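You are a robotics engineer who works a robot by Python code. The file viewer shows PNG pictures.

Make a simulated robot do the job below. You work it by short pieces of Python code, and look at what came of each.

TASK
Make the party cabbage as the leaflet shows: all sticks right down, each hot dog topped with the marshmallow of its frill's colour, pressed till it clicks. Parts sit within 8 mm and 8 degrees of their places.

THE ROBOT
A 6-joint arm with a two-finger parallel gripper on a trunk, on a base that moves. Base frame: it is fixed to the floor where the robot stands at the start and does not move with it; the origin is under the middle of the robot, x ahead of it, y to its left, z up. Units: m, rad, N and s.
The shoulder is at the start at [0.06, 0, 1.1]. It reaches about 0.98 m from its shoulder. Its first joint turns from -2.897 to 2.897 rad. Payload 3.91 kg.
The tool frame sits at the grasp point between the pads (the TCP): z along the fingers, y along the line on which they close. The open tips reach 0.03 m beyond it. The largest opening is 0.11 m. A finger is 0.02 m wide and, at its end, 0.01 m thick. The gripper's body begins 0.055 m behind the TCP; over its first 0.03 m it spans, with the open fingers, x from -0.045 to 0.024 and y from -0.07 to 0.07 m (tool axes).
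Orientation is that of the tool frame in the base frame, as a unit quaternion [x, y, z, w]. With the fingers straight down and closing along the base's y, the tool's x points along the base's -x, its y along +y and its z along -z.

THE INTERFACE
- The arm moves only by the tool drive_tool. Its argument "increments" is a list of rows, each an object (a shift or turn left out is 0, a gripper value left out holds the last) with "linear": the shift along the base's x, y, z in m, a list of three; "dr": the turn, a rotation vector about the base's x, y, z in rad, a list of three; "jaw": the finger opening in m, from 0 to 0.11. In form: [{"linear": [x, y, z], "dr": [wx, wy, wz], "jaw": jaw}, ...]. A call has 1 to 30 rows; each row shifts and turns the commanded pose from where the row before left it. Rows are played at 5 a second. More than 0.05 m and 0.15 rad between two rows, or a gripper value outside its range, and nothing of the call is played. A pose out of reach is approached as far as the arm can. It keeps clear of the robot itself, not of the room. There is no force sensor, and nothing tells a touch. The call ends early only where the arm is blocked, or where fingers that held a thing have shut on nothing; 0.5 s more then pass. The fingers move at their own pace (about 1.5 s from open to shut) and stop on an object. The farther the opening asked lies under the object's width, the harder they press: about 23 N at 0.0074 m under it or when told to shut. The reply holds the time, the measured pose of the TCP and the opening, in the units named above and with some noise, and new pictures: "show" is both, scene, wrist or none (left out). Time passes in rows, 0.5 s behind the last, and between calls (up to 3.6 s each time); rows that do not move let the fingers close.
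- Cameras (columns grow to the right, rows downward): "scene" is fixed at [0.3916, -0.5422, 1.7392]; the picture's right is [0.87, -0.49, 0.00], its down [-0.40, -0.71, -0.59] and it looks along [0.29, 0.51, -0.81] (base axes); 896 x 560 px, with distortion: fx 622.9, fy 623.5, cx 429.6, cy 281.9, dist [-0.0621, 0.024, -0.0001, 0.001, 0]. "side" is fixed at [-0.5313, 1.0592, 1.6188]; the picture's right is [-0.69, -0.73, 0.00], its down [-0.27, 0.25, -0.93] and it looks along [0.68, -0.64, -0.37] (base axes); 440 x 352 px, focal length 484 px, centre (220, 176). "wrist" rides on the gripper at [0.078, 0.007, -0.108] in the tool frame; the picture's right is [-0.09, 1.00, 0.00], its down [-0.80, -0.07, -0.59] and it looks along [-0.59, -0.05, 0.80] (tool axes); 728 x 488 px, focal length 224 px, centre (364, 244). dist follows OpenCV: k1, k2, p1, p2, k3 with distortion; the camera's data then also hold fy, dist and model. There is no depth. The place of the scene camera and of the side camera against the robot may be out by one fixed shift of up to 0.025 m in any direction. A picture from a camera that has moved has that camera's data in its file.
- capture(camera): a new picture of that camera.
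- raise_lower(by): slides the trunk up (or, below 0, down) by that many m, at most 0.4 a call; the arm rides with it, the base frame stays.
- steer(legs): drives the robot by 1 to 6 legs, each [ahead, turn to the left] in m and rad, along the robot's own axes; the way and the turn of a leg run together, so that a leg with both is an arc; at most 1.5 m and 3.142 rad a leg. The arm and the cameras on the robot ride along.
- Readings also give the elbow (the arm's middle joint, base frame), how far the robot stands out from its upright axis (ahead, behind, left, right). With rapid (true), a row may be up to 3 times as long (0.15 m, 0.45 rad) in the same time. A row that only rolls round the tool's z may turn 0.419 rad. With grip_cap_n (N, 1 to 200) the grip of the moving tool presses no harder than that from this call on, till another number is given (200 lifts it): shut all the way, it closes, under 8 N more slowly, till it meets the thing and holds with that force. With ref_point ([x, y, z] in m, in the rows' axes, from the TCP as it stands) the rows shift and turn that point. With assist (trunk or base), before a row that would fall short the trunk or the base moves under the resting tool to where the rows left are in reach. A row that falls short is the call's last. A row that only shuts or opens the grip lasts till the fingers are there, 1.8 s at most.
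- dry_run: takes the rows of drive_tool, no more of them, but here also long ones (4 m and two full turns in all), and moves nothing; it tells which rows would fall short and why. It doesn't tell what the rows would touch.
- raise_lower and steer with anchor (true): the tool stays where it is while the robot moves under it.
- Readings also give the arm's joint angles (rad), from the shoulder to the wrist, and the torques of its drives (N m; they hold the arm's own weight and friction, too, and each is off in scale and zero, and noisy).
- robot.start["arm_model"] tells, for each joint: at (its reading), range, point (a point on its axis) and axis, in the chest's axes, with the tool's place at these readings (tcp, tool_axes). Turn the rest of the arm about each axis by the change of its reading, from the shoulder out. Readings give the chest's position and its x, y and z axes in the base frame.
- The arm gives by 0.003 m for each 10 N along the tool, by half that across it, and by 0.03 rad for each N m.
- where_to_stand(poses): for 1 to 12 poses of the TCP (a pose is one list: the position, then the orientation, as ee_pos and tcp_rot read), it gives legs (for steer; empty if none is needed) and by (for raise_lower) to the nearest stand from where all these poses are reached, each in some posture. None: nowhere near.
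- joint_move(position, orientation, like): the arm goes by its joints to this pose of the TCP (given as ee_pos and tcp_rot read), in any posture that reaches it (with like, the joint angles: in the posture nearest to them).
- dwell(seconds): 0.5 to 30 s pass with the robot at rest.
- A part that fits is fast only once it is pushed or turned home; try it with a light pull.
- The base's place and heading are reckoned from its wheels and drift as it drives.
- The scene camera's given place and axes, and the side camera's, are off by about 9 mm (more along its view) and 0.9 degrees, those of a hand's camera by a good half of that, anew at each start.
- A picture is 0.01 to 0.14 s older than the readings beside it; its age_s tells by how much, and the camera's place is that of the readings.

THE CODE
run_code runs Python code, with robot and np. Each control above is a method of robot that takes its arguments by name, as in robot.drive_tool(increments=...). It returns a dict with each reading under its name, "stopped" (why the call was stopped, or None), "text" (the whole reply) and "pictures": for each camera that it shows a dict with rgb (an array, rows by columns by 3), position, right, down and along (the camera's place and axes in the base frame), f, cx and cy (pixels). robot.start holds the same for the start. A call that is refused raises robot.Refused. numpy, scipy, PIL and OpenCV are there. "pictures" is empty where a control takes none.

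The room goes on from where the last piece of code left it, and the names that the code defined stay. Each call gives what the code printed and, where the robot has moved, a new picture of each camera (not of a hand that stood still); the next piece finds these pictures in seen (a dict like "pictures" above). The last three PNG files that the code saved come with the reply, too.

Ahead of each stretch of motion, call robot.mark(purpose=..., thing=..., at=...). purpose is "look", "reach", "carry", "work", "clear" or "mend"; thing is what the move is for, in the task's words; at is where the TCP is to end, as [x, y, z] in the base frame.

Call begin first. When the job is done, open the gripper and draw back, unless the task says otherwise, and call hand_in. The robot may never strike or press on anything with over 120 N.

Request:
begin()

```text
The code runs in /workdir/runs/start0.
time: 0.0
ee_pos: [0.3608, -0.3183, 1.16]
tcp_rot: [0.0, 1.0, 0.0, 0.0]
gripper_width: 0.1101
joint angles: [0.815, 0.129, 0.0, 1.887, 0.0, 1.126, -0.815]
joint torques: [-1.15, -14.1, 0.68, -8.25, 0.07, 0.04, 0.01]
elbow: [0.1228, -0.0688, 1.4919]
trunk travel left (down, up): [-0.525, 0.085]
robot x, y, heading: [0.0018, -0.0011, -0.002]
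stands out: [0.417, 0.26, 0.263, 0.39]
chest position: [0.0002, 0.0007, 1.1005]
chest axes: [[1.0, 0.0, 0.0], [0.0, 1.0, 0.0], [0.0, 0.0, 1.0]]
at 0 s; pictures: scene, wrist, side
```

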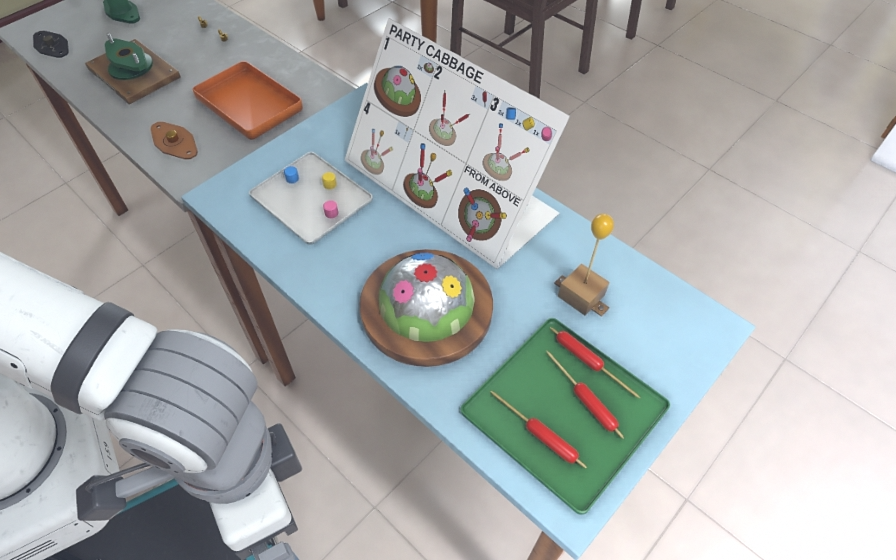

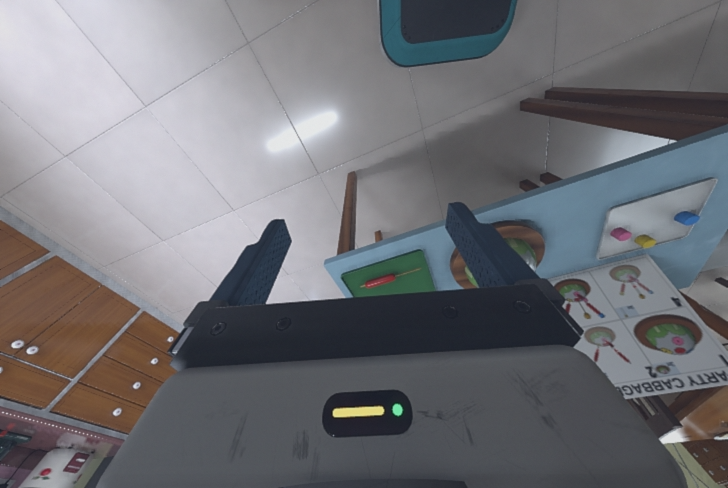

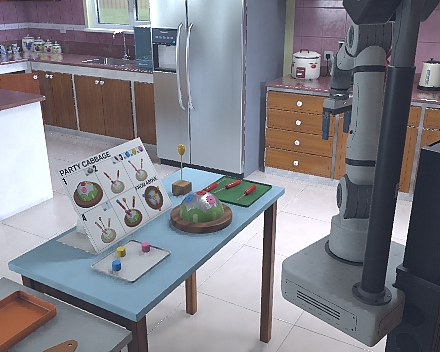

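```python
from PIL import Image
import cv2, json
S=robot.start
print(S.keys())
print(S['text'])
print(S['arm_model'])
for k,p in S['pictures'].items():
    print(k,{a:b for a,b in p.items() if a!='rgb'},p['rgb'].shape)
def crop(img,box,s,name):
    im=Image.fromarray(img).crop(box); im=im.resize((int(im.width*s),int(im.height*s)),Image.LANCZOS); im.save(name)
sc=S['pictures']['scene']['rgb']
crop(sc,(335,10,585,275),4,'a.png')
crop(sc,(340,190,690,520),3.5,'b.png')
crop(S['pictures']['side']['rgb'],(30,120,290,300),4,'c.png')
```

```text
dict_keys(['stopped', 'text', 'time', 'ee_pos', 'tcp_rot', 'gripper_width', 'joint angles', 'joint torques', 'elbow', 'trunk travel left (down, up)', 'robot x, y, heading', 'stands out', 'chest position', 'chest axes', 'pictures', 'arm_model'])
time: 0.0
ee_pos: [0.3608, -0.3183, 1.16]
tcp_rot: [0.0, 1.0, 0.0, 0.0]
gripper_width: 0.1101
joint angles: [0.815, 0.129, 0.0, 1.887, 0.0, 1.126, -0.815]
joint torques: [-1.15, -14.1, 0.68, -8.25, 0.07, 0.04, 0.01]
elbow: [0.1228, -0.0688, 1.4919]
trunk travel left (down, up): [-0.525, 0.085]
robot x, y, heading: [0.0018, -0.0011, -0.002]
stands out: [0.417, 0.26, 0.263, 0.39]
chest position: [0.0002, 0.0007, 1.1005]
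chest axes: [[1.0, 0.0, 0.0], [0.0, 1.0, 0.0], [0.0, 0.0, 1.0]]
{'at': [0.81542, 0.12898, 0.0, 1.88722, -0.00017, 1.12521, -0.81524], 'range': [[-2.86234, 2.86234], [-1.46608, 2.05949], [0.0, 0.0], [0.03491, 2.56563], [-2.86234, 2.86234], [-2.00713, 2.00713], [-3.00197, 3.00197]], 'point': [[0.06, 0.0, -0.1598], [0.0599, 0.0, 0.0002], [0.0705, -0.0112, 0.1192], [0.1209, -0.0647, 0.392], [0.2053, -0.1544, 0.3751], [0.361, -0.3197, 0.2667], [0.361, -0.3197, 0.1967]], 'axis': [[0.0, 0.0, -1.0], [0.728, 0.6856, 0.0], [0.0, 0.0, 0.0], [0.728, 0.6856, 0.0], [0.6187, -0.6569, -0.4309], [0.7279, 0.6856, -0.0001], [0.0, -0.0002, -1.0]], 'slides': [False, False, False, False, False, False, False], 'tcp': [0.361, -0.3197, 0.0617], 'tool_axes': [[-1.0, 0.0001, 0.0], [0.0001, 1.0, -0.0002], [0.0, -0.0002, -1.0]]}
scene {'position': array([ 0.3916, -0.5422,  1.7392]), 'right': array([ 0.8722, -0.4891,  0.    ]), 'down': array([-0.396 , -0.7061, -0.587 ]), 'along': array([ 0.2871,  0.512 , -0.8096]), 'f': 622.9, 'cx': 429.6, 'cy': 281.9, 'fy': 623.5, 'dist': array([-0.0621,  0.024 , -0.0001,  0.001 ,  0.    ]), 'model': 'radial', 'age_s': 0.107} (560, 896, 3)
wrist {'position': array([ 0.2839, -0.3119,  1.2677]), 'right': array([ 8.770e-02,  9.961e-01, -4.000e-04]), 'down': array([ 0.8015, -0.0704,  0.5937]), 'along': array([ 0.5914, -0.0524, -0.8046]), 'f': 224.0, 'cx': 364.0, 'cy': 244.0, 'age_s': 0.093} (488, 728, 3)
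side {'position': array([-0.5313,  1.0592,  1.6188]), 'right': array([-0.6863, -0.7274,  0.    ]), 'down': array([-0.2668,  0.2517, -0.9303]), 'along': array([ 0.6767, -0.6384, -0.3668]), 'f': 483.6, 'cx': 220.0, 'cy': 176.0, 'age_s': 0.089} (352, 440, 3)
at 0 s; pictures: a.png, b.png, c.png
```

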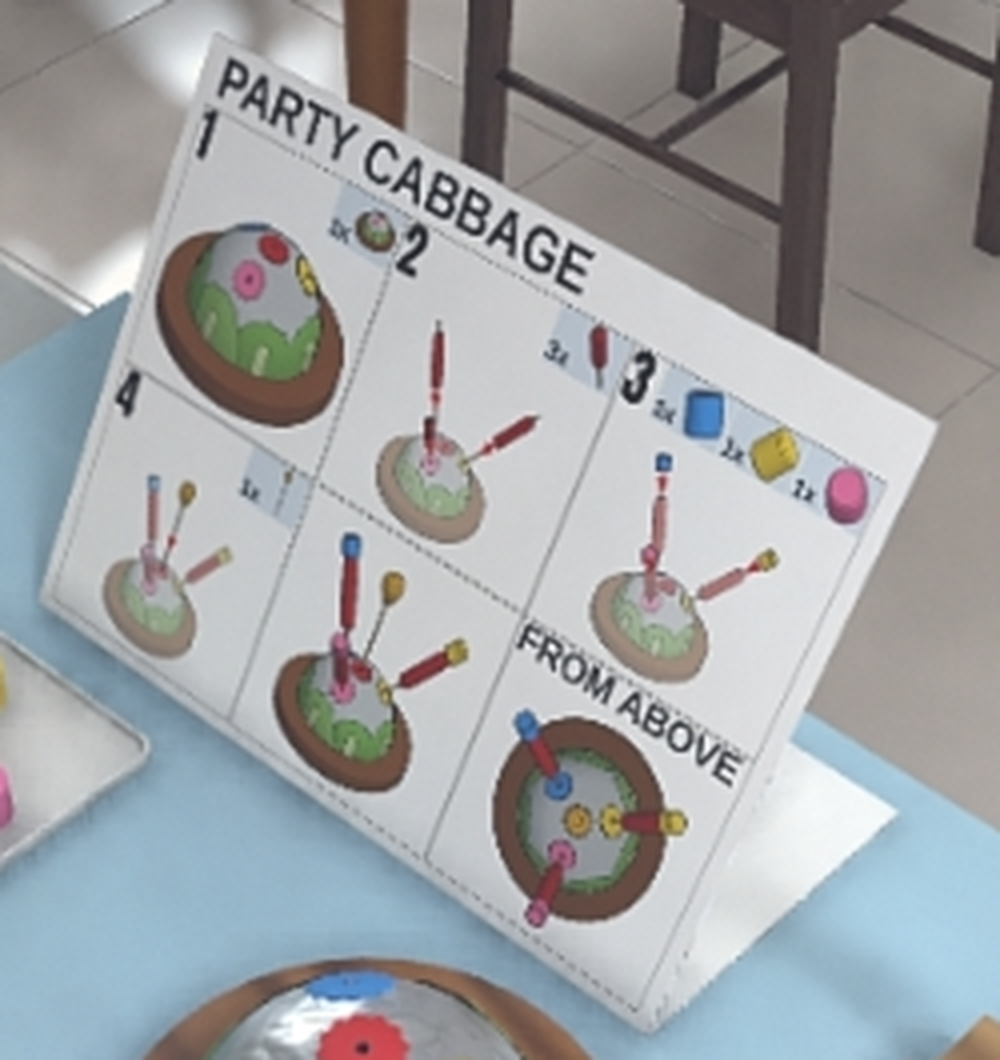

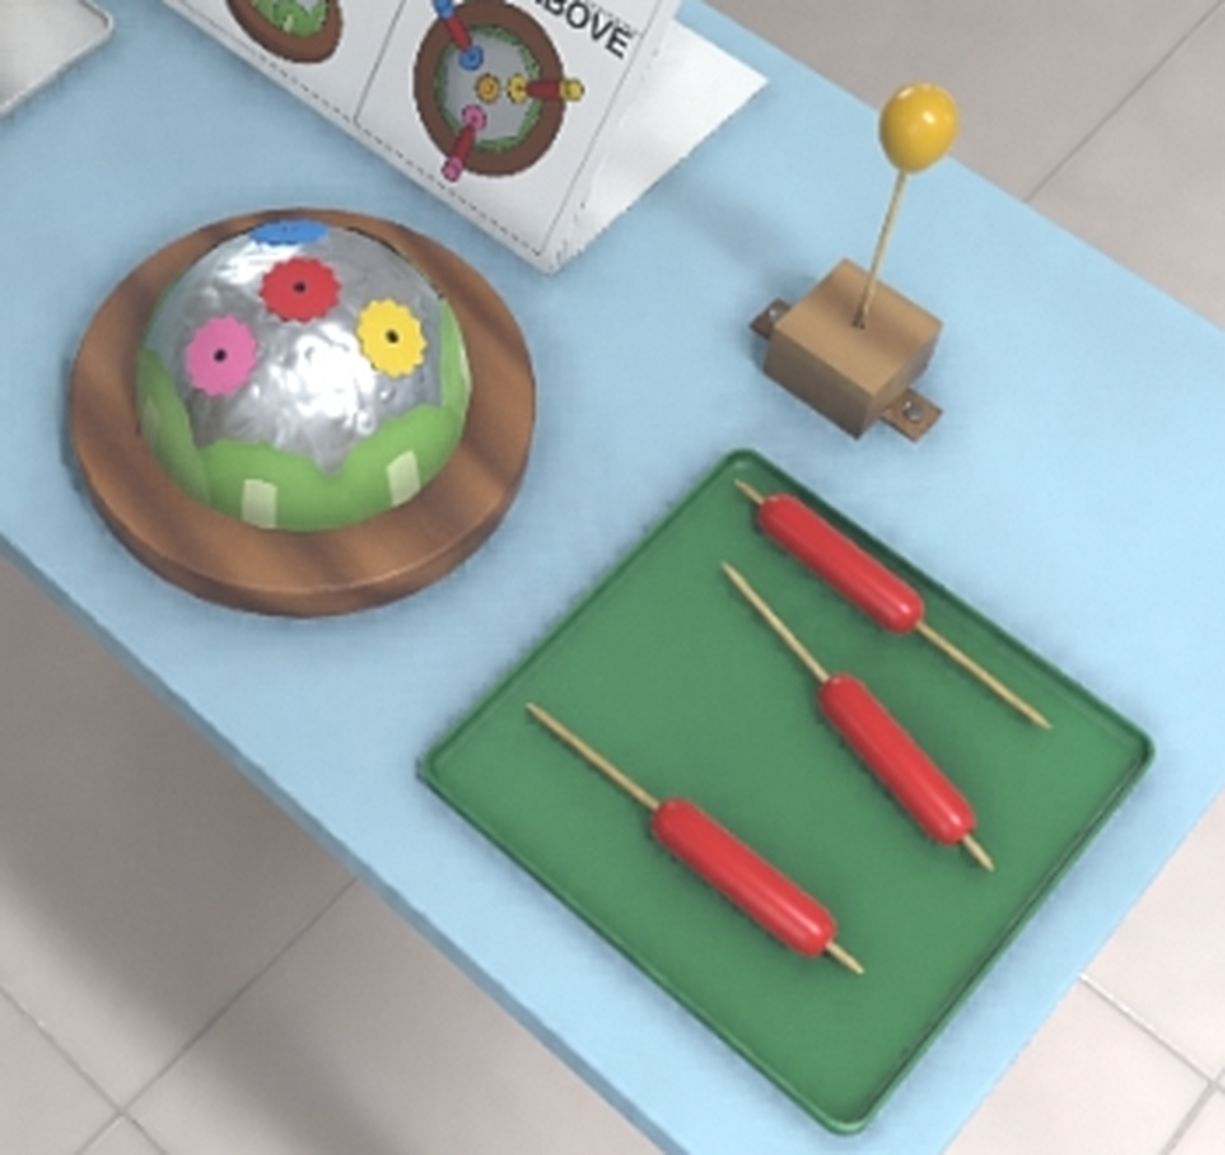

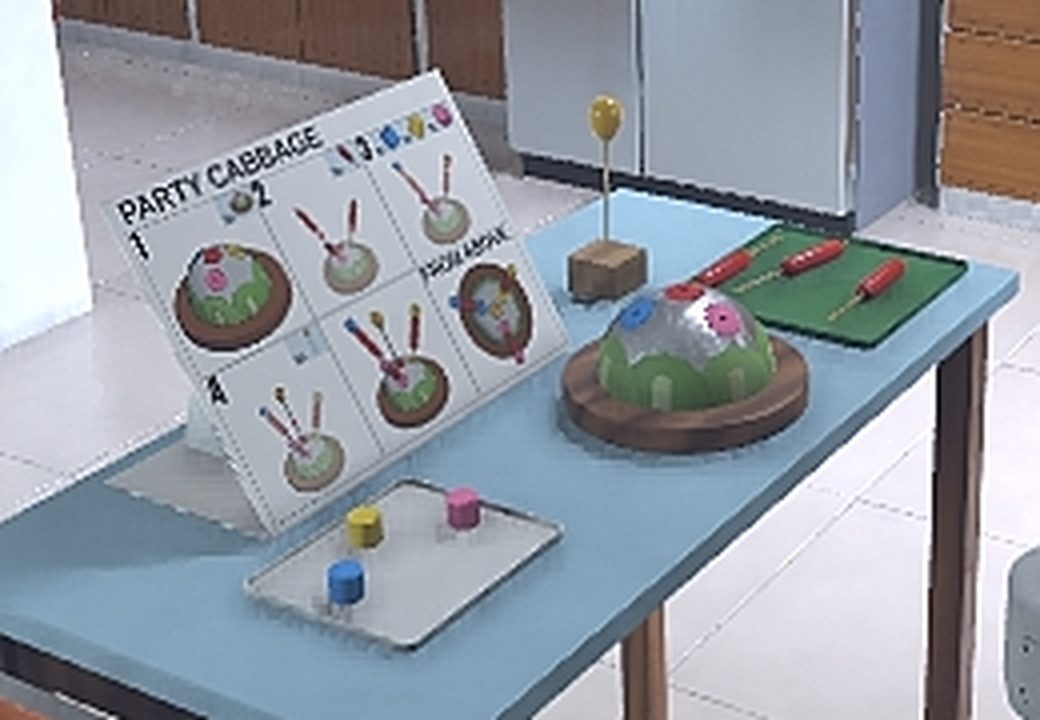

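```python
from scipy.spatial.transform import Rotation as Rot
def avg(cam,n=8):
    acc=[];p=None
    for i in range(n):
        r=robot.capture(camera=cam); p=r['pictures'][cam]; acc.append(p['rgb'].astype(np.float32))
    p=dict(p); p['rgb']=np.clip(np.mean(acc,0)+.5,0,255).astype(np.uint8); p['r']={k:v for k,v in r.items() if k!='pictures'}
    return p
SC=avg('scene',8); SD=avg('side',8); W0=avg('wrist',4)
print(W0['r'])
def ray(p,uv):
    uv=np.asarray(uv,float)
    K=np.array([[p['f'],0,p['cx']],[0,p.get('fy',p['f']),p['cy']],[0,0,1]])
    d=p.get('dist',None)
    xy=cv2.undistortPoints(uv.reshape(1,1,2),K,None if d is None else np.asarray(d,float)).ravel()
    v=xy[0]*p['right']+xy[1]*p['down']+p['along']; return v/np.linalg.norm(v)
def proj(p,X):
    X=np.atleast_2d(np.asarray(X,float))-p['position']
    c=np.stack([X@p['right'],X@p['down'],X@p['along']],1)
    K=np.array([[p['f'],0,p['cx']],[0,p.get('fy',p['f']),p['cy']],[0,0,1]])
    d=p.get('dist',None)
    uv,_=cv2.projectPoints(c,np.zeros(3),np.zeros(3),K,np.zeros(5) if d is None else np.asarray(d,float))
    return uv.reshape(-1,2).squeeze()
def onz(p,uv,z):
    v=ray(p,uv); return p['position']+v*(z-p['position'][2])/v[2]
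def tri(obs):
    A=np.zeros((3,3));b=np.zeros(3)
    for p,uv in obs:
        v=ray(p,uv);M=np.eye(3)-np.outer(v,v);A+=M;b+=M@p['position']
    X=np.linalg.solve(A,b)
    return X,[np.round(proj(p,X)-uv,1) for p,uv in obs]
src=np.float32([[388.5,18],[569,115],[498,267],[345,160]])
H=cv2.getPerspectiveTransform(src,np.float32([[0,0],[1400,0],[1400,1050],[0,1050]]))
Image.fromarray(cv2.warpPerspective(SC['rgb'],H,(1400,1050),flags=cv2.INTER_LANCZOS4)).save('a.png')
from PIL import ImageDraw
def zoom(p,box,s,name,pts=None,step=10,grid=True):
    img=p['rgb'] if isinstance(p,dict) else p
    im=Image.fromarray(img).crop(box); im=im.resize((int(im.width*s),int(im.height*s)),Image.BICUBIC)
    d=ImageDraw.Draw(im)
    if grid:
        for x in range((box[0]//step+1)*step,box[2],step):
            X=(x-box[0]+.5)*s; d.line([(X,0),(X,7)],fill=(255,255,0)); d.text((X-8,8),str(x),fill=(255,0,0))
        for y in range((box[1]//step+1)*step,box[3],step):
            Y=(y-box[1]+.5)*s; d.line([(0,Y),(7,Y)],fill=(255,255,0)); d.text((8,Y-5),str(y),fill=(255,0,0))
    if pts is not None:
        for u,v in np.atleast_2d(pts):
            X=(u-box[0]+.5)*s;Y=(v-box[1]+.5)*s; d.line([(X-3,Y),(X+3,Y)],fill=(0,255,255)); d.line([(X,Y-3),(X,Y+3)],fill=(0,255,255))
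    im.save(name)
zoom(SC,(350,235,505,375),7,'b.png')
zoom(SD,(160,135,290,245),8,'c.png')
```

```text
{'stopped': None, 'text': 'taken', 'taken': ''}
at 0 s; pictures: a.png, b.png, c.png
```

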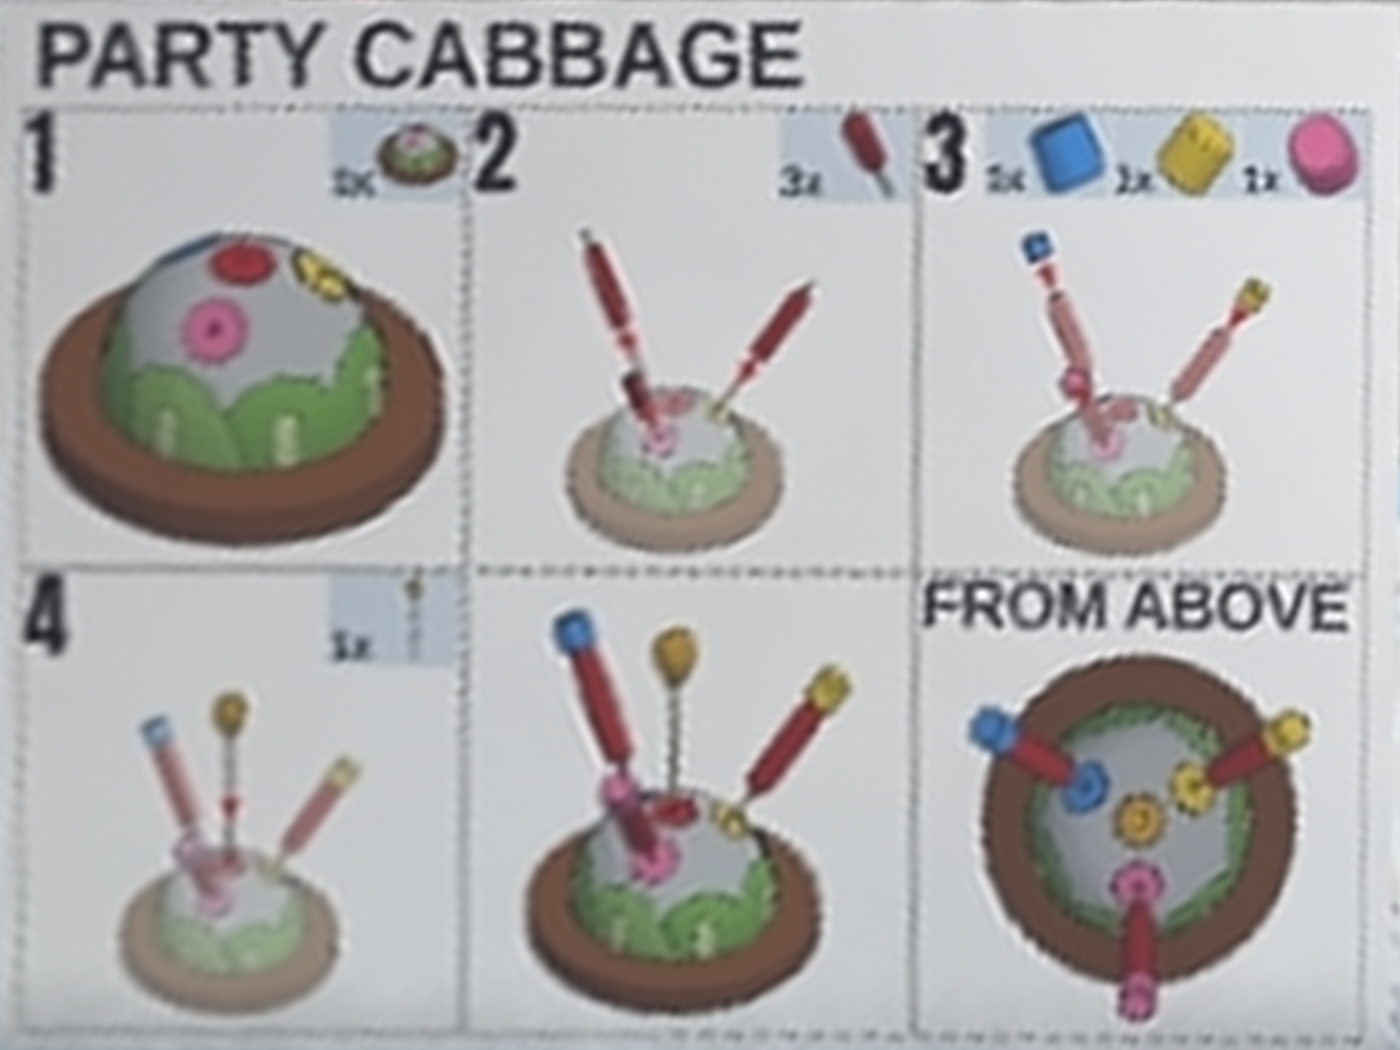

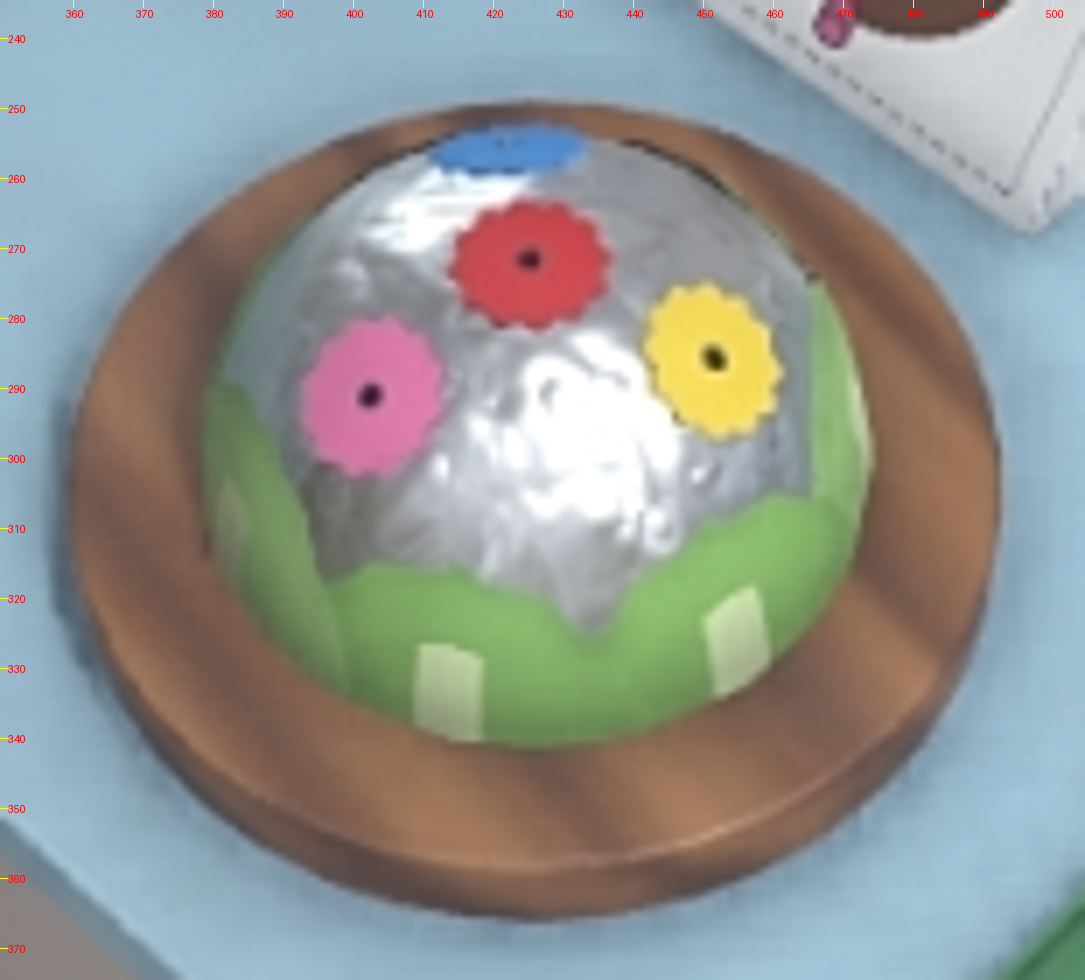

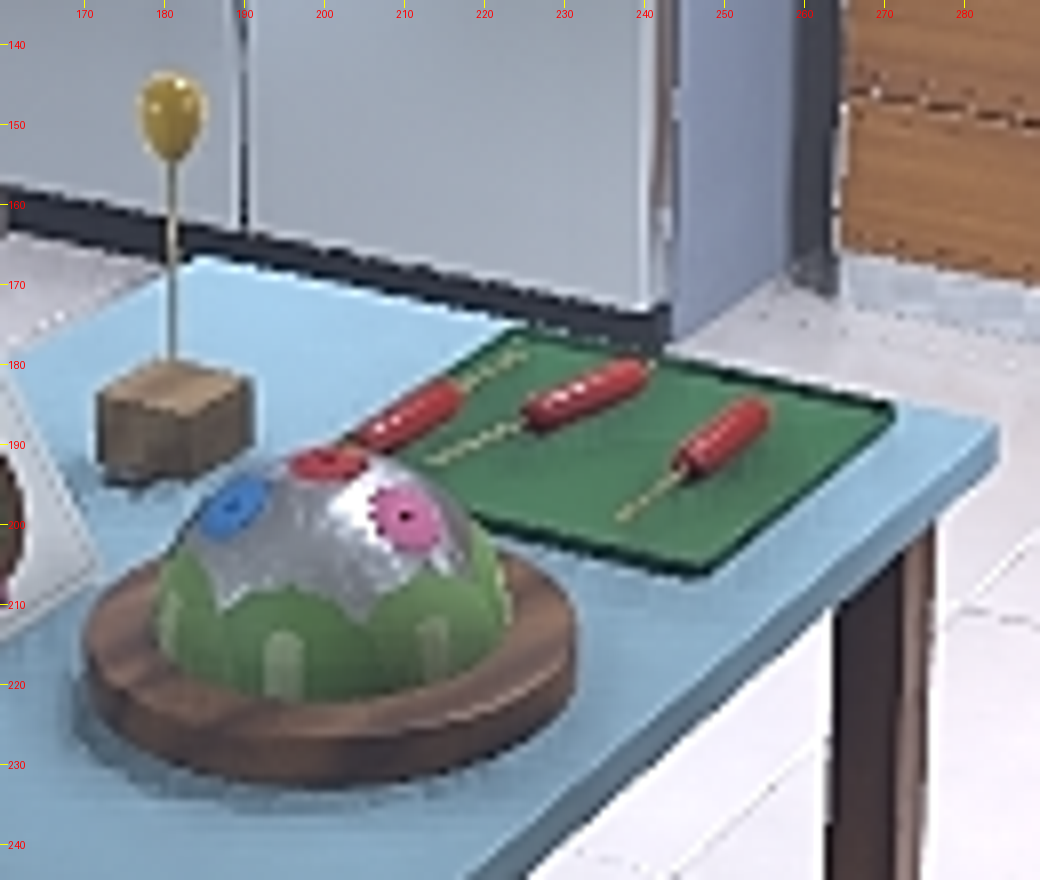

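```python
zoom(SC,(170,135,385,255),6,'a.png')
zoom(SD,(0,225,180,330),7,'b.png')
zoom(W0,(310,150,728,320),3.5,'c.png',step=20)
```

```text
at 0 s; pictures: a.png, b.png, c.png
```

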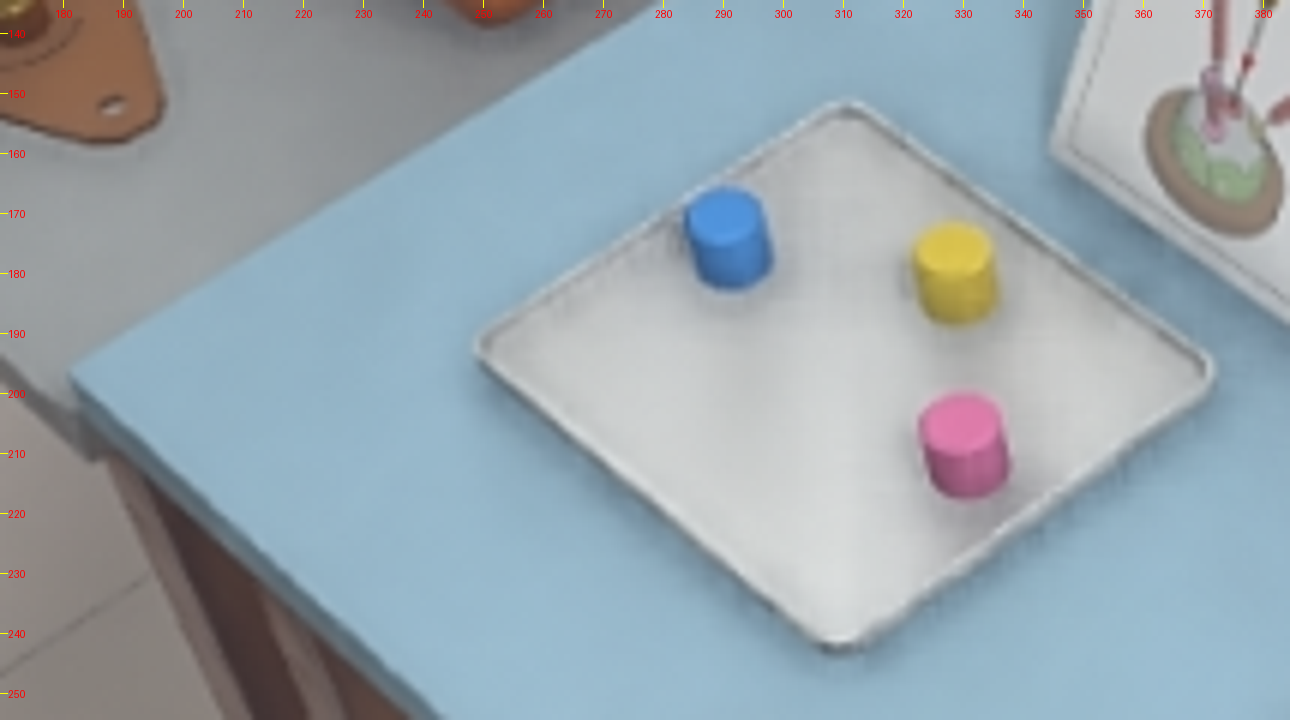

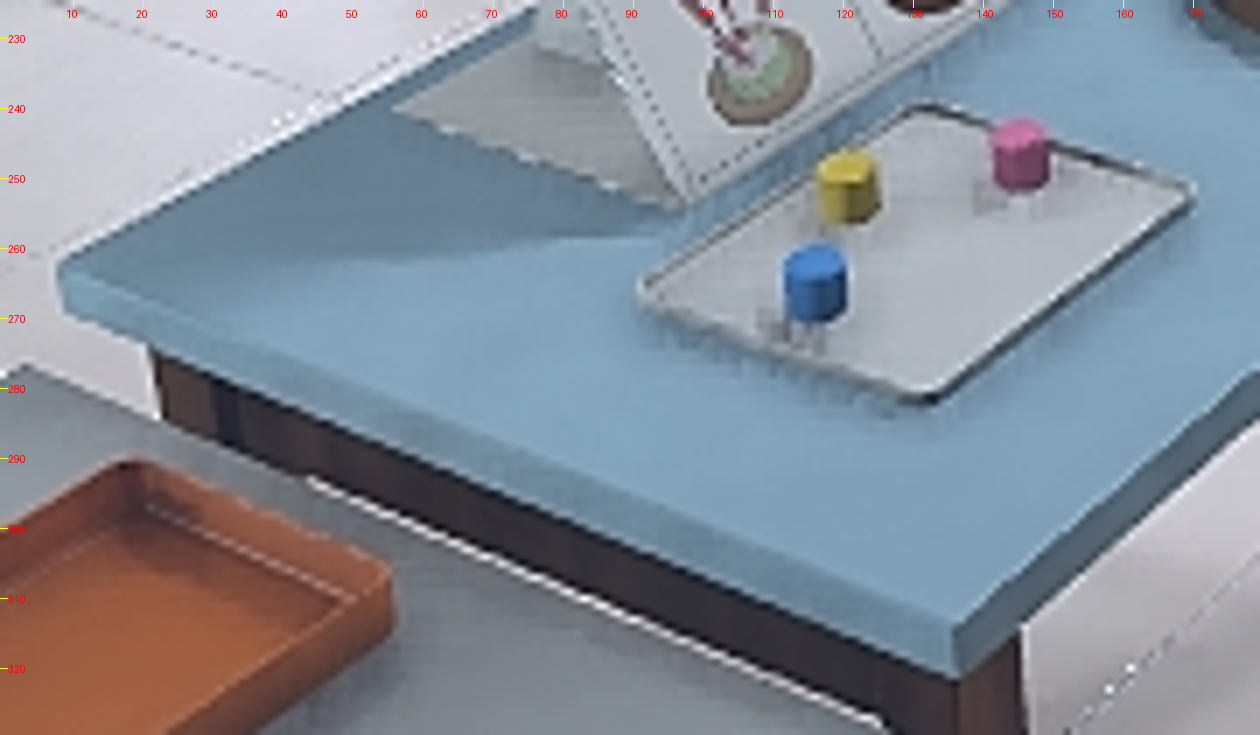

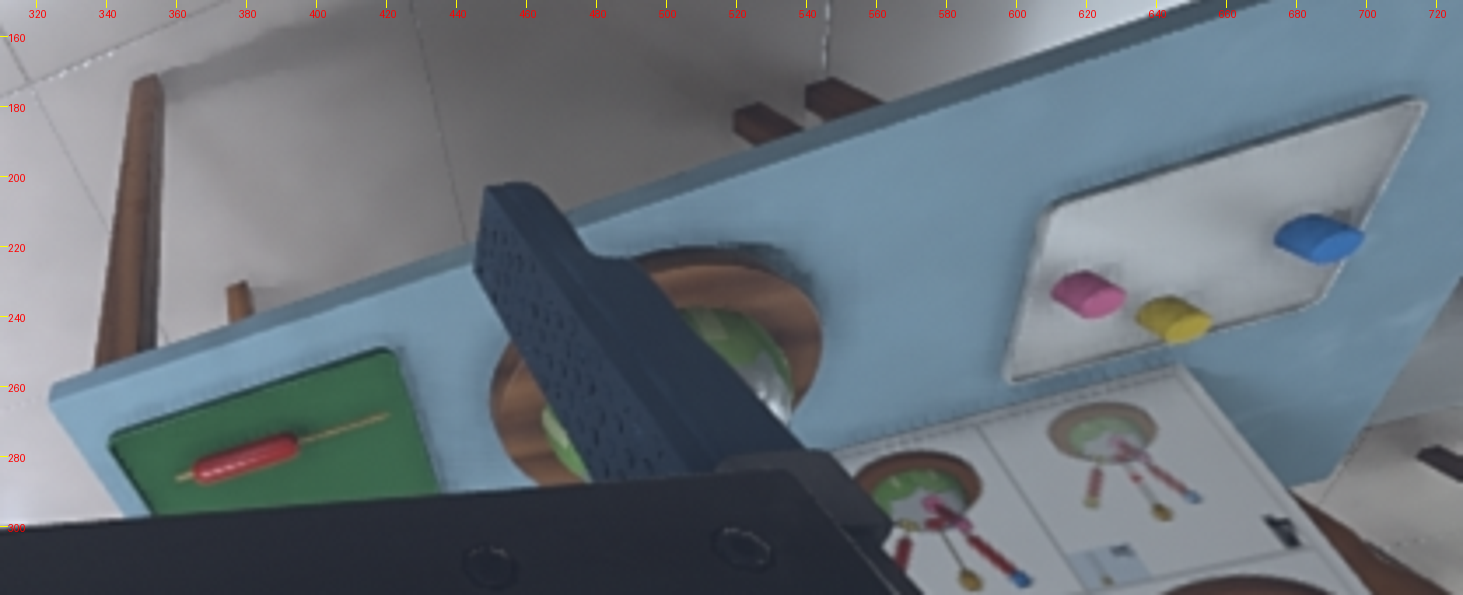

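```python
zoom(SC,(450,305,680,525),5.5,'a.png')
zoom(SC,(540,200,770,345),6,'b.png')
zoom(SD,(300,60,380,160),10,'c.png')
```

```text
at 0 s; pictures: a.png, b.png, c.png
```

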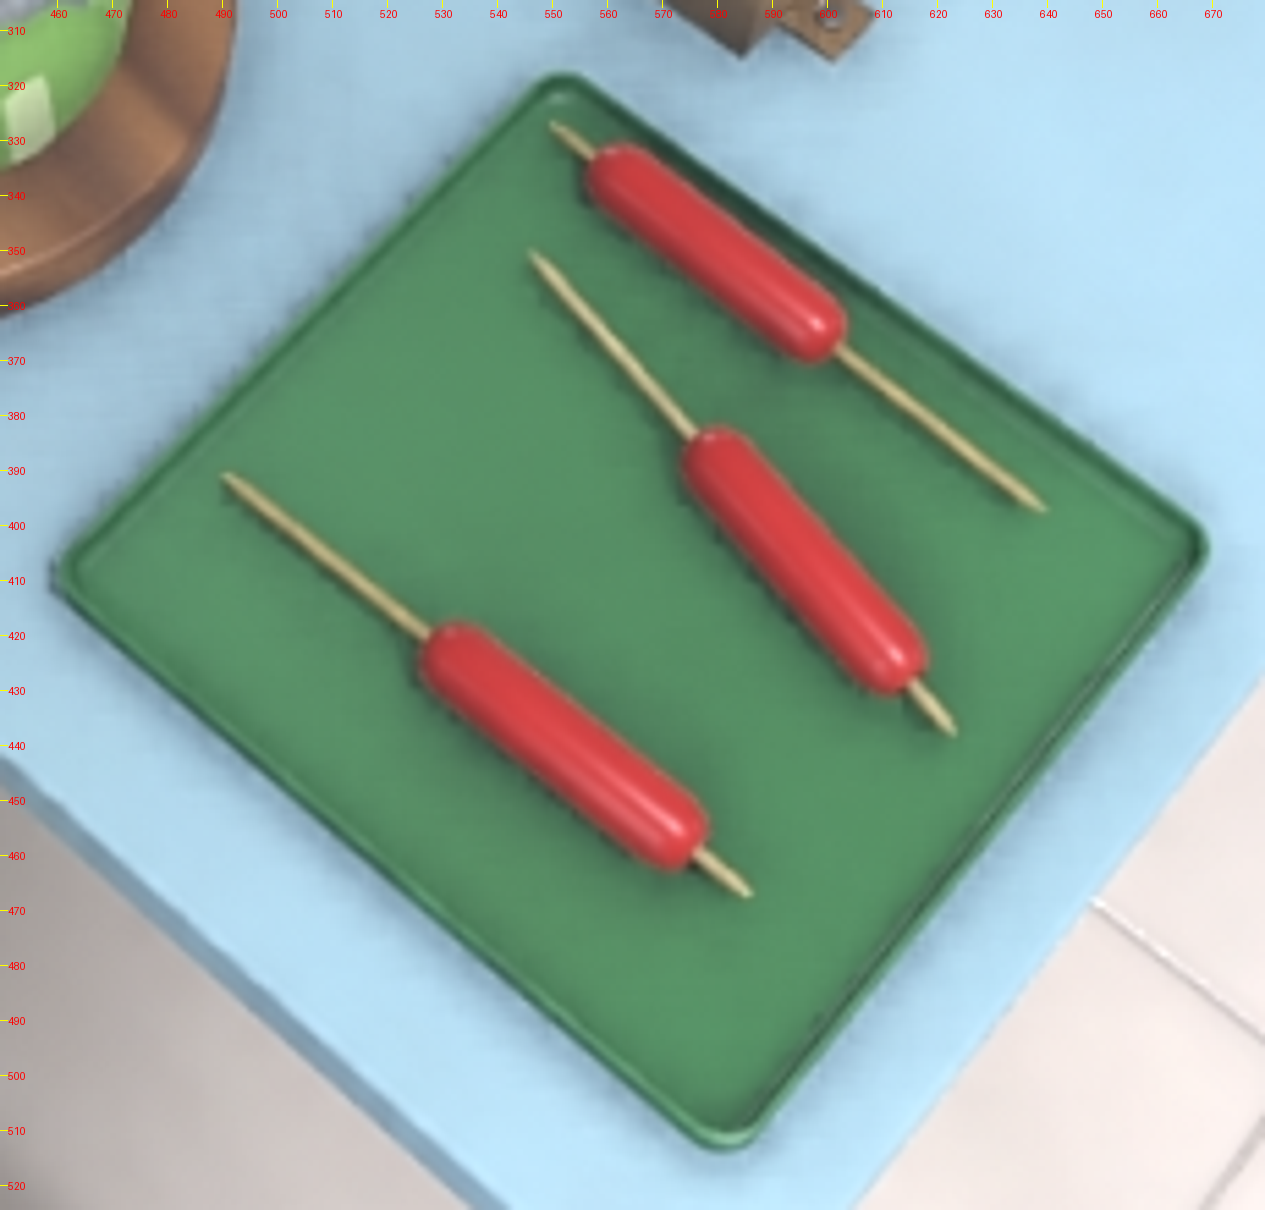

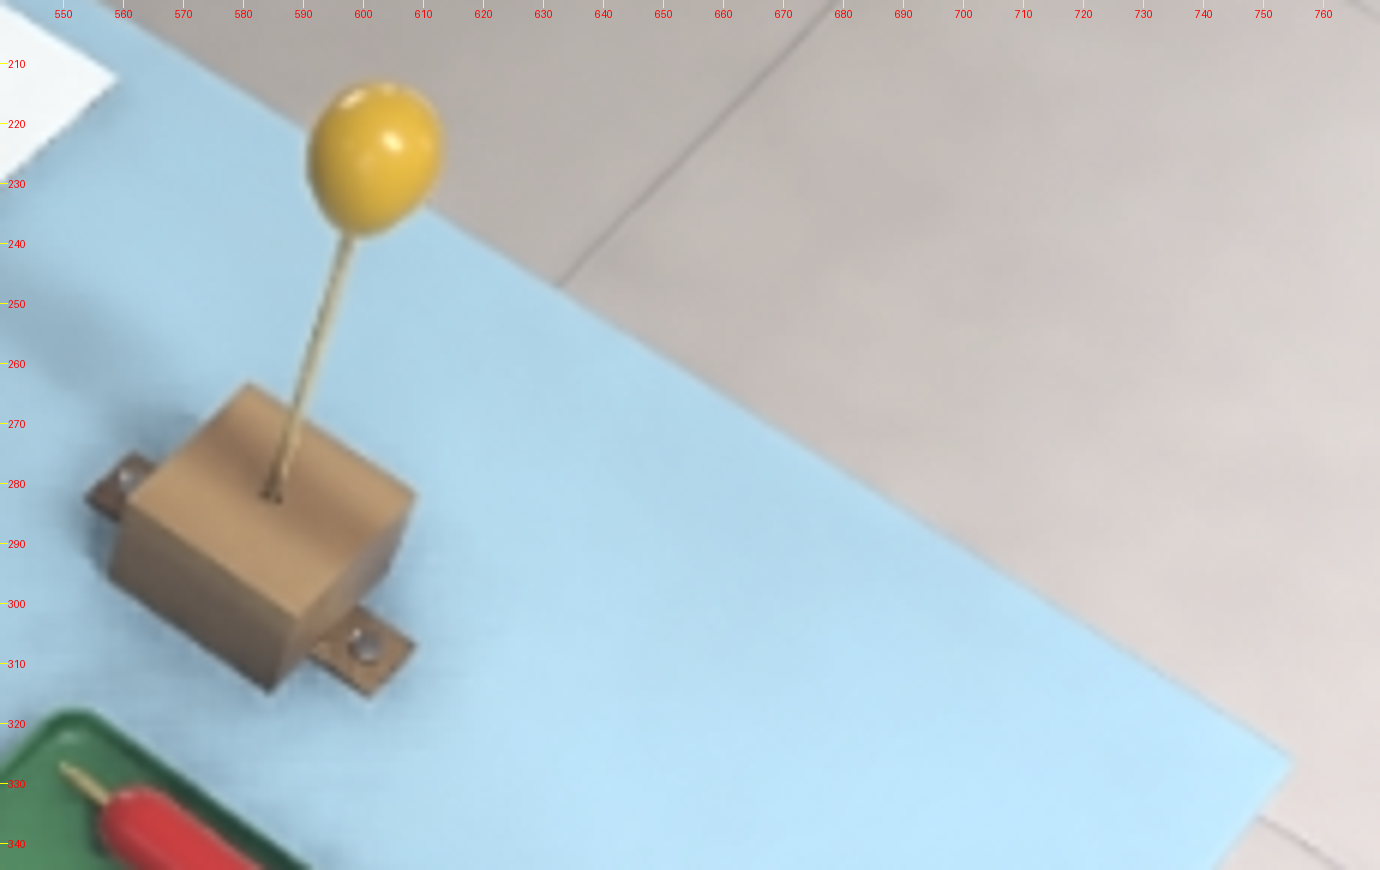

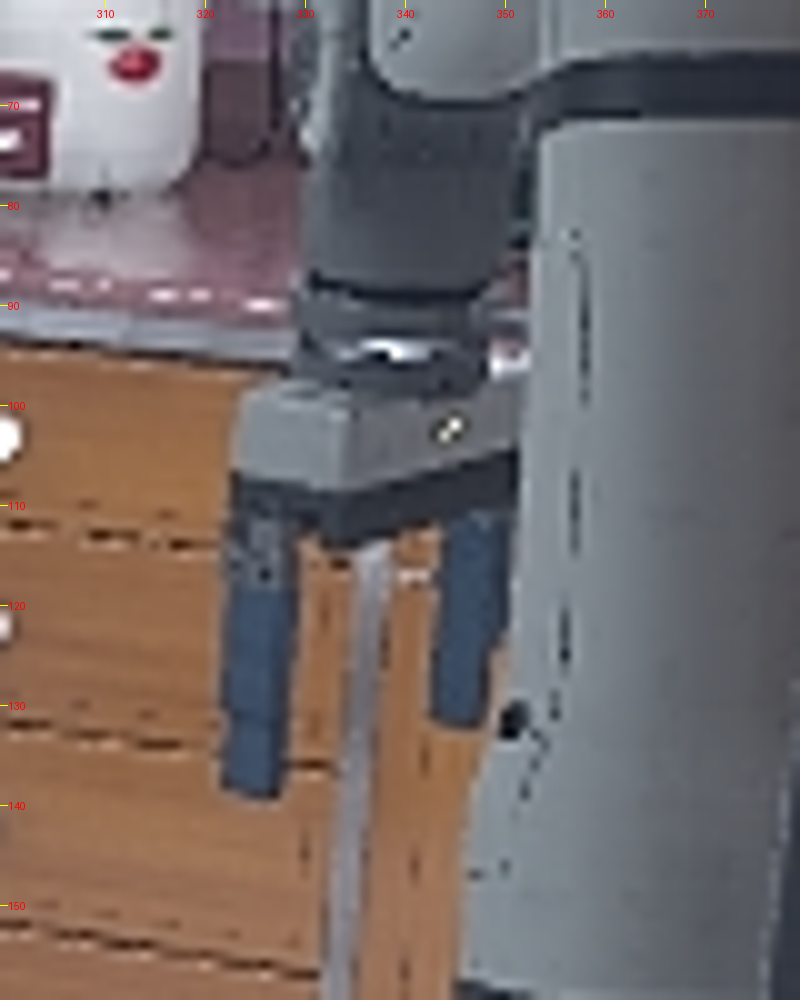

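```python
np.set_printoptions(precision=4,suppress=True,linewidth=160)
def Z(box,s): return lambda X,Y:np.array([box[0]+X/s-.5,box[1]+Y/s-.5])
sA=Z((350,235),7); dA=Z((160,135),8); sB=Z((170,135),6); dB=Z((0,225),7); wA=Z((310,150),3.5); sC=Z((450,305),5.5); sD=Z((540,200),6)
OBS={
'red':{'SC':sA(529,259),'SD':dA(327,462)},
'pink':{'SC':sA(370,395),'SD':dA(405,516)},
'blue':{'SC':sA(507,146),'SD':dA(233,507)},
'yellow':{'SC':sA(714,358)},
'tabNL':{'SC':sB(69,375),'SD':dB(955,630)},
'tabNR':{'SD':dA(997,427),'W0':wA(51,401)},
'tabFR':{'SC':sD(1293,763),'SD':dA(195,260)},
'mB':{'SC':sB(724,213),'SD':dB(815,260),'W0':wA(1336,243)},
'mY':{'SC':sB(953,247),'SD':dB(847,165),'W0':wA(1189,326)},
'mP':{'SC':sB(961,421),'SD':dB(1020,134),'W0':wA(1104,301)},
'h1L':{'SC':sC(222,475),'SD':dA(617,521),'W0':wA(388,414)},
'h1S':{'SC':sC(752,895),'W0':wA(176,479)},
'h2L':{'SC':sC(530,251),'SD':dA(427,463)},
'h3L':{'SC':sC(1047,511),'SD':dA(527,351)},
'ball':{'SC':sD(376,155),'SD':dA(172,110)},
'bhole':{'SC':sD(272,492),'SD':dA(173,384)},
'lfBL':{'SC':sB(1049,152),'SD':dB(688,204),'W0':wA(1182,365)},
}
P={'SC':SC,'SD':SD,'W0':W0}
for k,o in OBS.items():
    if len(o)>1:
        X,res=tri([(P[c],uv) for c,uv in o.items()]); print(k,X,res)
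print(proj(SD,[0.3608,-0.3183+.06,1.13]),proj(SD,[0.3608,-0.3183-.06,1.13]))
```

```text
red [0.6896 0.0022 0.9173] [array([ 0.7, -1.7]), array([0.6, 0.5])]
pink [ 0.6434 -0.0046  0.9031] [array([ 0.9, -2.1]), array([0.8, 0.6])]
blue [0.7066 0.0444 0.9025] [array([ 0.6, -1.4]), array([0.5, 0.4])]
tabNL [0.3824 0.4951 0.8078] [array([ 1.2, -2.6]), array([1.9, 1.3])]
tabNR [ 0.6758 -0.4563  0.8094] [array([-0.5, -0.4]), array([-0.3, -0.9])]
tabFR [ 1.1857 -0.3202  0.7999] [array([ 0. , -0.1]), array([0., 0.])]
mB [0.6053 0.4153 0.832 ] [array([3.6, 1.8]), array([1.4, 2.2]), array([8.3, 1.8])]
mY [0.6666 0.3609 0.8327] [array([3. , 1.7]), array([1.2, 1.8]), array([6.2, 1.8])]
mP [0.6368 0.2861 0.8331] [array([3.2, 1.2]), array([1.2, 1.5]), array([5.4, 1.2])]
h1L [ 0.6996 -0.1976  0.8236] [array([ 1.6, -2.5]), array([0.8, 0.2]), array([ 0.1, -0.7])]
h1S [ 0.7578 -0.3718  0.8207] [array([-0.7, -4.4]), array([-2., -1.])]
h2L [ 0.8217 -0.18    0.821 ] [array([ 0.7, -1.5]), array([0.5, 0.4])]
h3L [ 0.9026 -0.3278  0.8202] [array([ 0.3, -0.7]), array([0.2, 0.2])]
ball [ 0.9435 -0.1128  1.0009] [array([-0.2,  0.4]), array([-0.1, -0.1])]
bhole [ 0.9484 -0.1123  0.848 ] [array([ 0. , -0.1]), array([0., 0.])]
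lfBL [0.7233 0.4125 0.8096] [array([2.8, 1.3]), array([1. , 1.6]), array([5.2, 1.3])]
[323.0589 141.7872] [343.2375 134.7396]
at 0 s; pictures: none, as the robot has not moved
```

```python
zoom(SD,(270,180,440,352),6,'a.png')
zoom(SC,(0,240,330,560),3.5,'b.png',step=20)
for z in (0.74,0.77,0.8):
    print(z,[onz(SD,uv,z) for uv in [(282,262),(380,312),(345,250),(328,236)]])
for z in (0.1,0.2,0.3): print(z,onz(W0,(400,66),z),onz(W0,(470,62),z),onz(W0,(380,10),z),onz(W0,(515,10),z))
for nm,uv in dict(h1L=sC(222,475),h1a=sC(428,637),h1b=sC(695,852),h1S=sC(752,895),h2L=sC(530,251),h2a=sC(693,436),h2b=sC(910,683),h2S=sC(956,737),h3L=sC(1047,511),h3a=sC(836,348),h3b=sC(595,157),h3S=sC(549,122)).items(): print(nm,onz(SC,uv,0.822))
print('tray',[onz(SC,sC(*q),0.817) for q in [(50,580),(562,65),(1218,540),(728,1160)]])
print('yellow',onz(SC,sA(714,358),0.903))
print('leaflet',tri([(SC,(388.5,18)),(SD,(55,170))]),tri([(SC,(569,115)),(SD,(139,137))]),tri([(SC,(497,267)),(SD,(172,206))]))
AM=S['arm_model']; Q0=np.array(AM['at']); RNG=np.array(AM['range']); PT=np.array(AM['point']); AX=np.array(AM['axis'])
def fk(q,full=False):
    R=np.eye(3);t=np.zeros(3);pts=[];axs=[]
    for i in range(7):
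        pts.append(R@PT[i]+t); axs.append(R@AX[i])
        if i==2: continue
        Ri=Rot.from_rotvec(AX[i]/np.linalg.norm(AX[i])*(q[i]-Q0[i])).as_matrix()
        t=R@(PT[i]-Ri@PT[i])+t; R=R@Ri
    p=R@np.array(AM['tcp'])+t; Rt=R@np.array(AM['tool_axes']).T
    return (p,Rt,np.array(pts),np.array(axs)) if full else (p,Rt)
def ik(p,R,q,chest=np.array([0,0,1.1]),Rc=np.eye(3)):
    p=Rc.T@(p-chest);R=Rc.T@R;q=np.array(q,float)
    for it in range(60):
        pc,Rt,pts,axs=fk(q,True)
        e=np.r_[p-pc,0.3*Rot.from_matrix(R@Rt.T).as_rotvec()]
        if np.linalg.norm(e)<1e-5:break
        J=np.vstack([np.cross(axs,pc-pts).T,0.3*axs.T])
        dq=J.T@np.linalg.solve(J@J.T+1e-5*np.eye(6),e); dq*=min(1,0.3/np.abs(dq).max()); q+=dq
    return q,np.linalg.norm(e)
print(fk(Q0))
import inspect
print([m for m in dir(robot) if not m.startswith('_')])
```

```text
0.74 [array([ 0.3624, -0.075 ,  0.74  ]), array([-0.0074, -0.0711,  0.74  ]), array([ 0.26  , -0.3007,  0.74  ]), array([ 0.3623, -0.3434,  0.74  ])]
0.77 [array([ 0.3319, -0.0362,  0.77  ]), array([-0.0253, -0.0325,  0.77  ]), array([ 0.233 , -0.2543,  0.77  ]), array([ 0.3318, -0.2955,  0.77  ])]
0.8 [array([0.3014, 0.0025, 0.8   ]), array([-0.0432,  0.0061,  0.8   ]), array([ 0.206 , -0.2079,  0.8   ]), array([ 0.3013, -0.2476,  0.8   ])]
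0.1 [ 0.2552 -0.1622  0.1   ] [0.2673 0.1201 0.1   ] [ 0.0875 -0.2363  0.1   ] [0.1309 0.2556 0.1   ]
0.2 [ 0.2576 -0.175   0.2   ] [0.2687 0.0831 0.2   ] [ 0.1043 -0.2427  0.2   ] [0.144 0.207 0.2  ]
0.3 [ 0.2601 -0.1878  0.3   ] [0.2701 0.0461 0.3   ] [ 0.1212 -0.2492  0.3   ] [0.1571 0.1584 0.3   ]
h1L [ 0.6955 -0.1995  0.822 ]
h1a [ 0.7194 -0.2715  0.822 ]
h1b [ 0.7477 -0.3605  0.822 ]
h1S [ 0.754  -0.3781  0.822 ]
h2L [ 0.8185 -0.1822  0.822 ]
h2a [ 0.8242 -0.2576  0.822 ]
h2b [ 0.831 -0.351  0.822]
h2S [ 0.8321 -0.3703  0.822 ]
h3L [ 0.9003 -0.329   0.822 ]
h3a [ 0.8798 -0.2554  0.822 ]
h3b [ 0.8559 -0.1647  0.822 ]
h3S [ 0.8509 -0.1471  0.822 ]
tray [array([ 0.6356, -0.2015,  0.817 ]), array([ 0.8696, -0.1294,  0.817 ]), array([ 0.9411, -0.3603,  0.817 ]), array([ 0.7067, -0.4317,  0.817 ])]
yellow [ 0.7159 -0.0377  0.903 ]
leaflet (array([0.8626, 0.4598, 1.0778]), [array([-0.1,  0.4]), array([-0.2, -0.2])]) (array([0.9889, 0.0575, 1.0761]), [array([-0.6,  1.7]), array([-0.5, -0.6])]) (array([0.849 , 0.0138, 0.8123]), [array([ 0.4, -0.9]), array([0.4, 0.3])])
(array([ 0.361 , -0.3197,  0.0617]), array([[-1.    ,  0.0001,  0.    ],
       [ 0.0001,  1.    , -0.0002],
       [ 0.    , -0.0002, -1.    ]]))
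['Refused', 'start']
at 0 s; pictures: a.png, b.png
```

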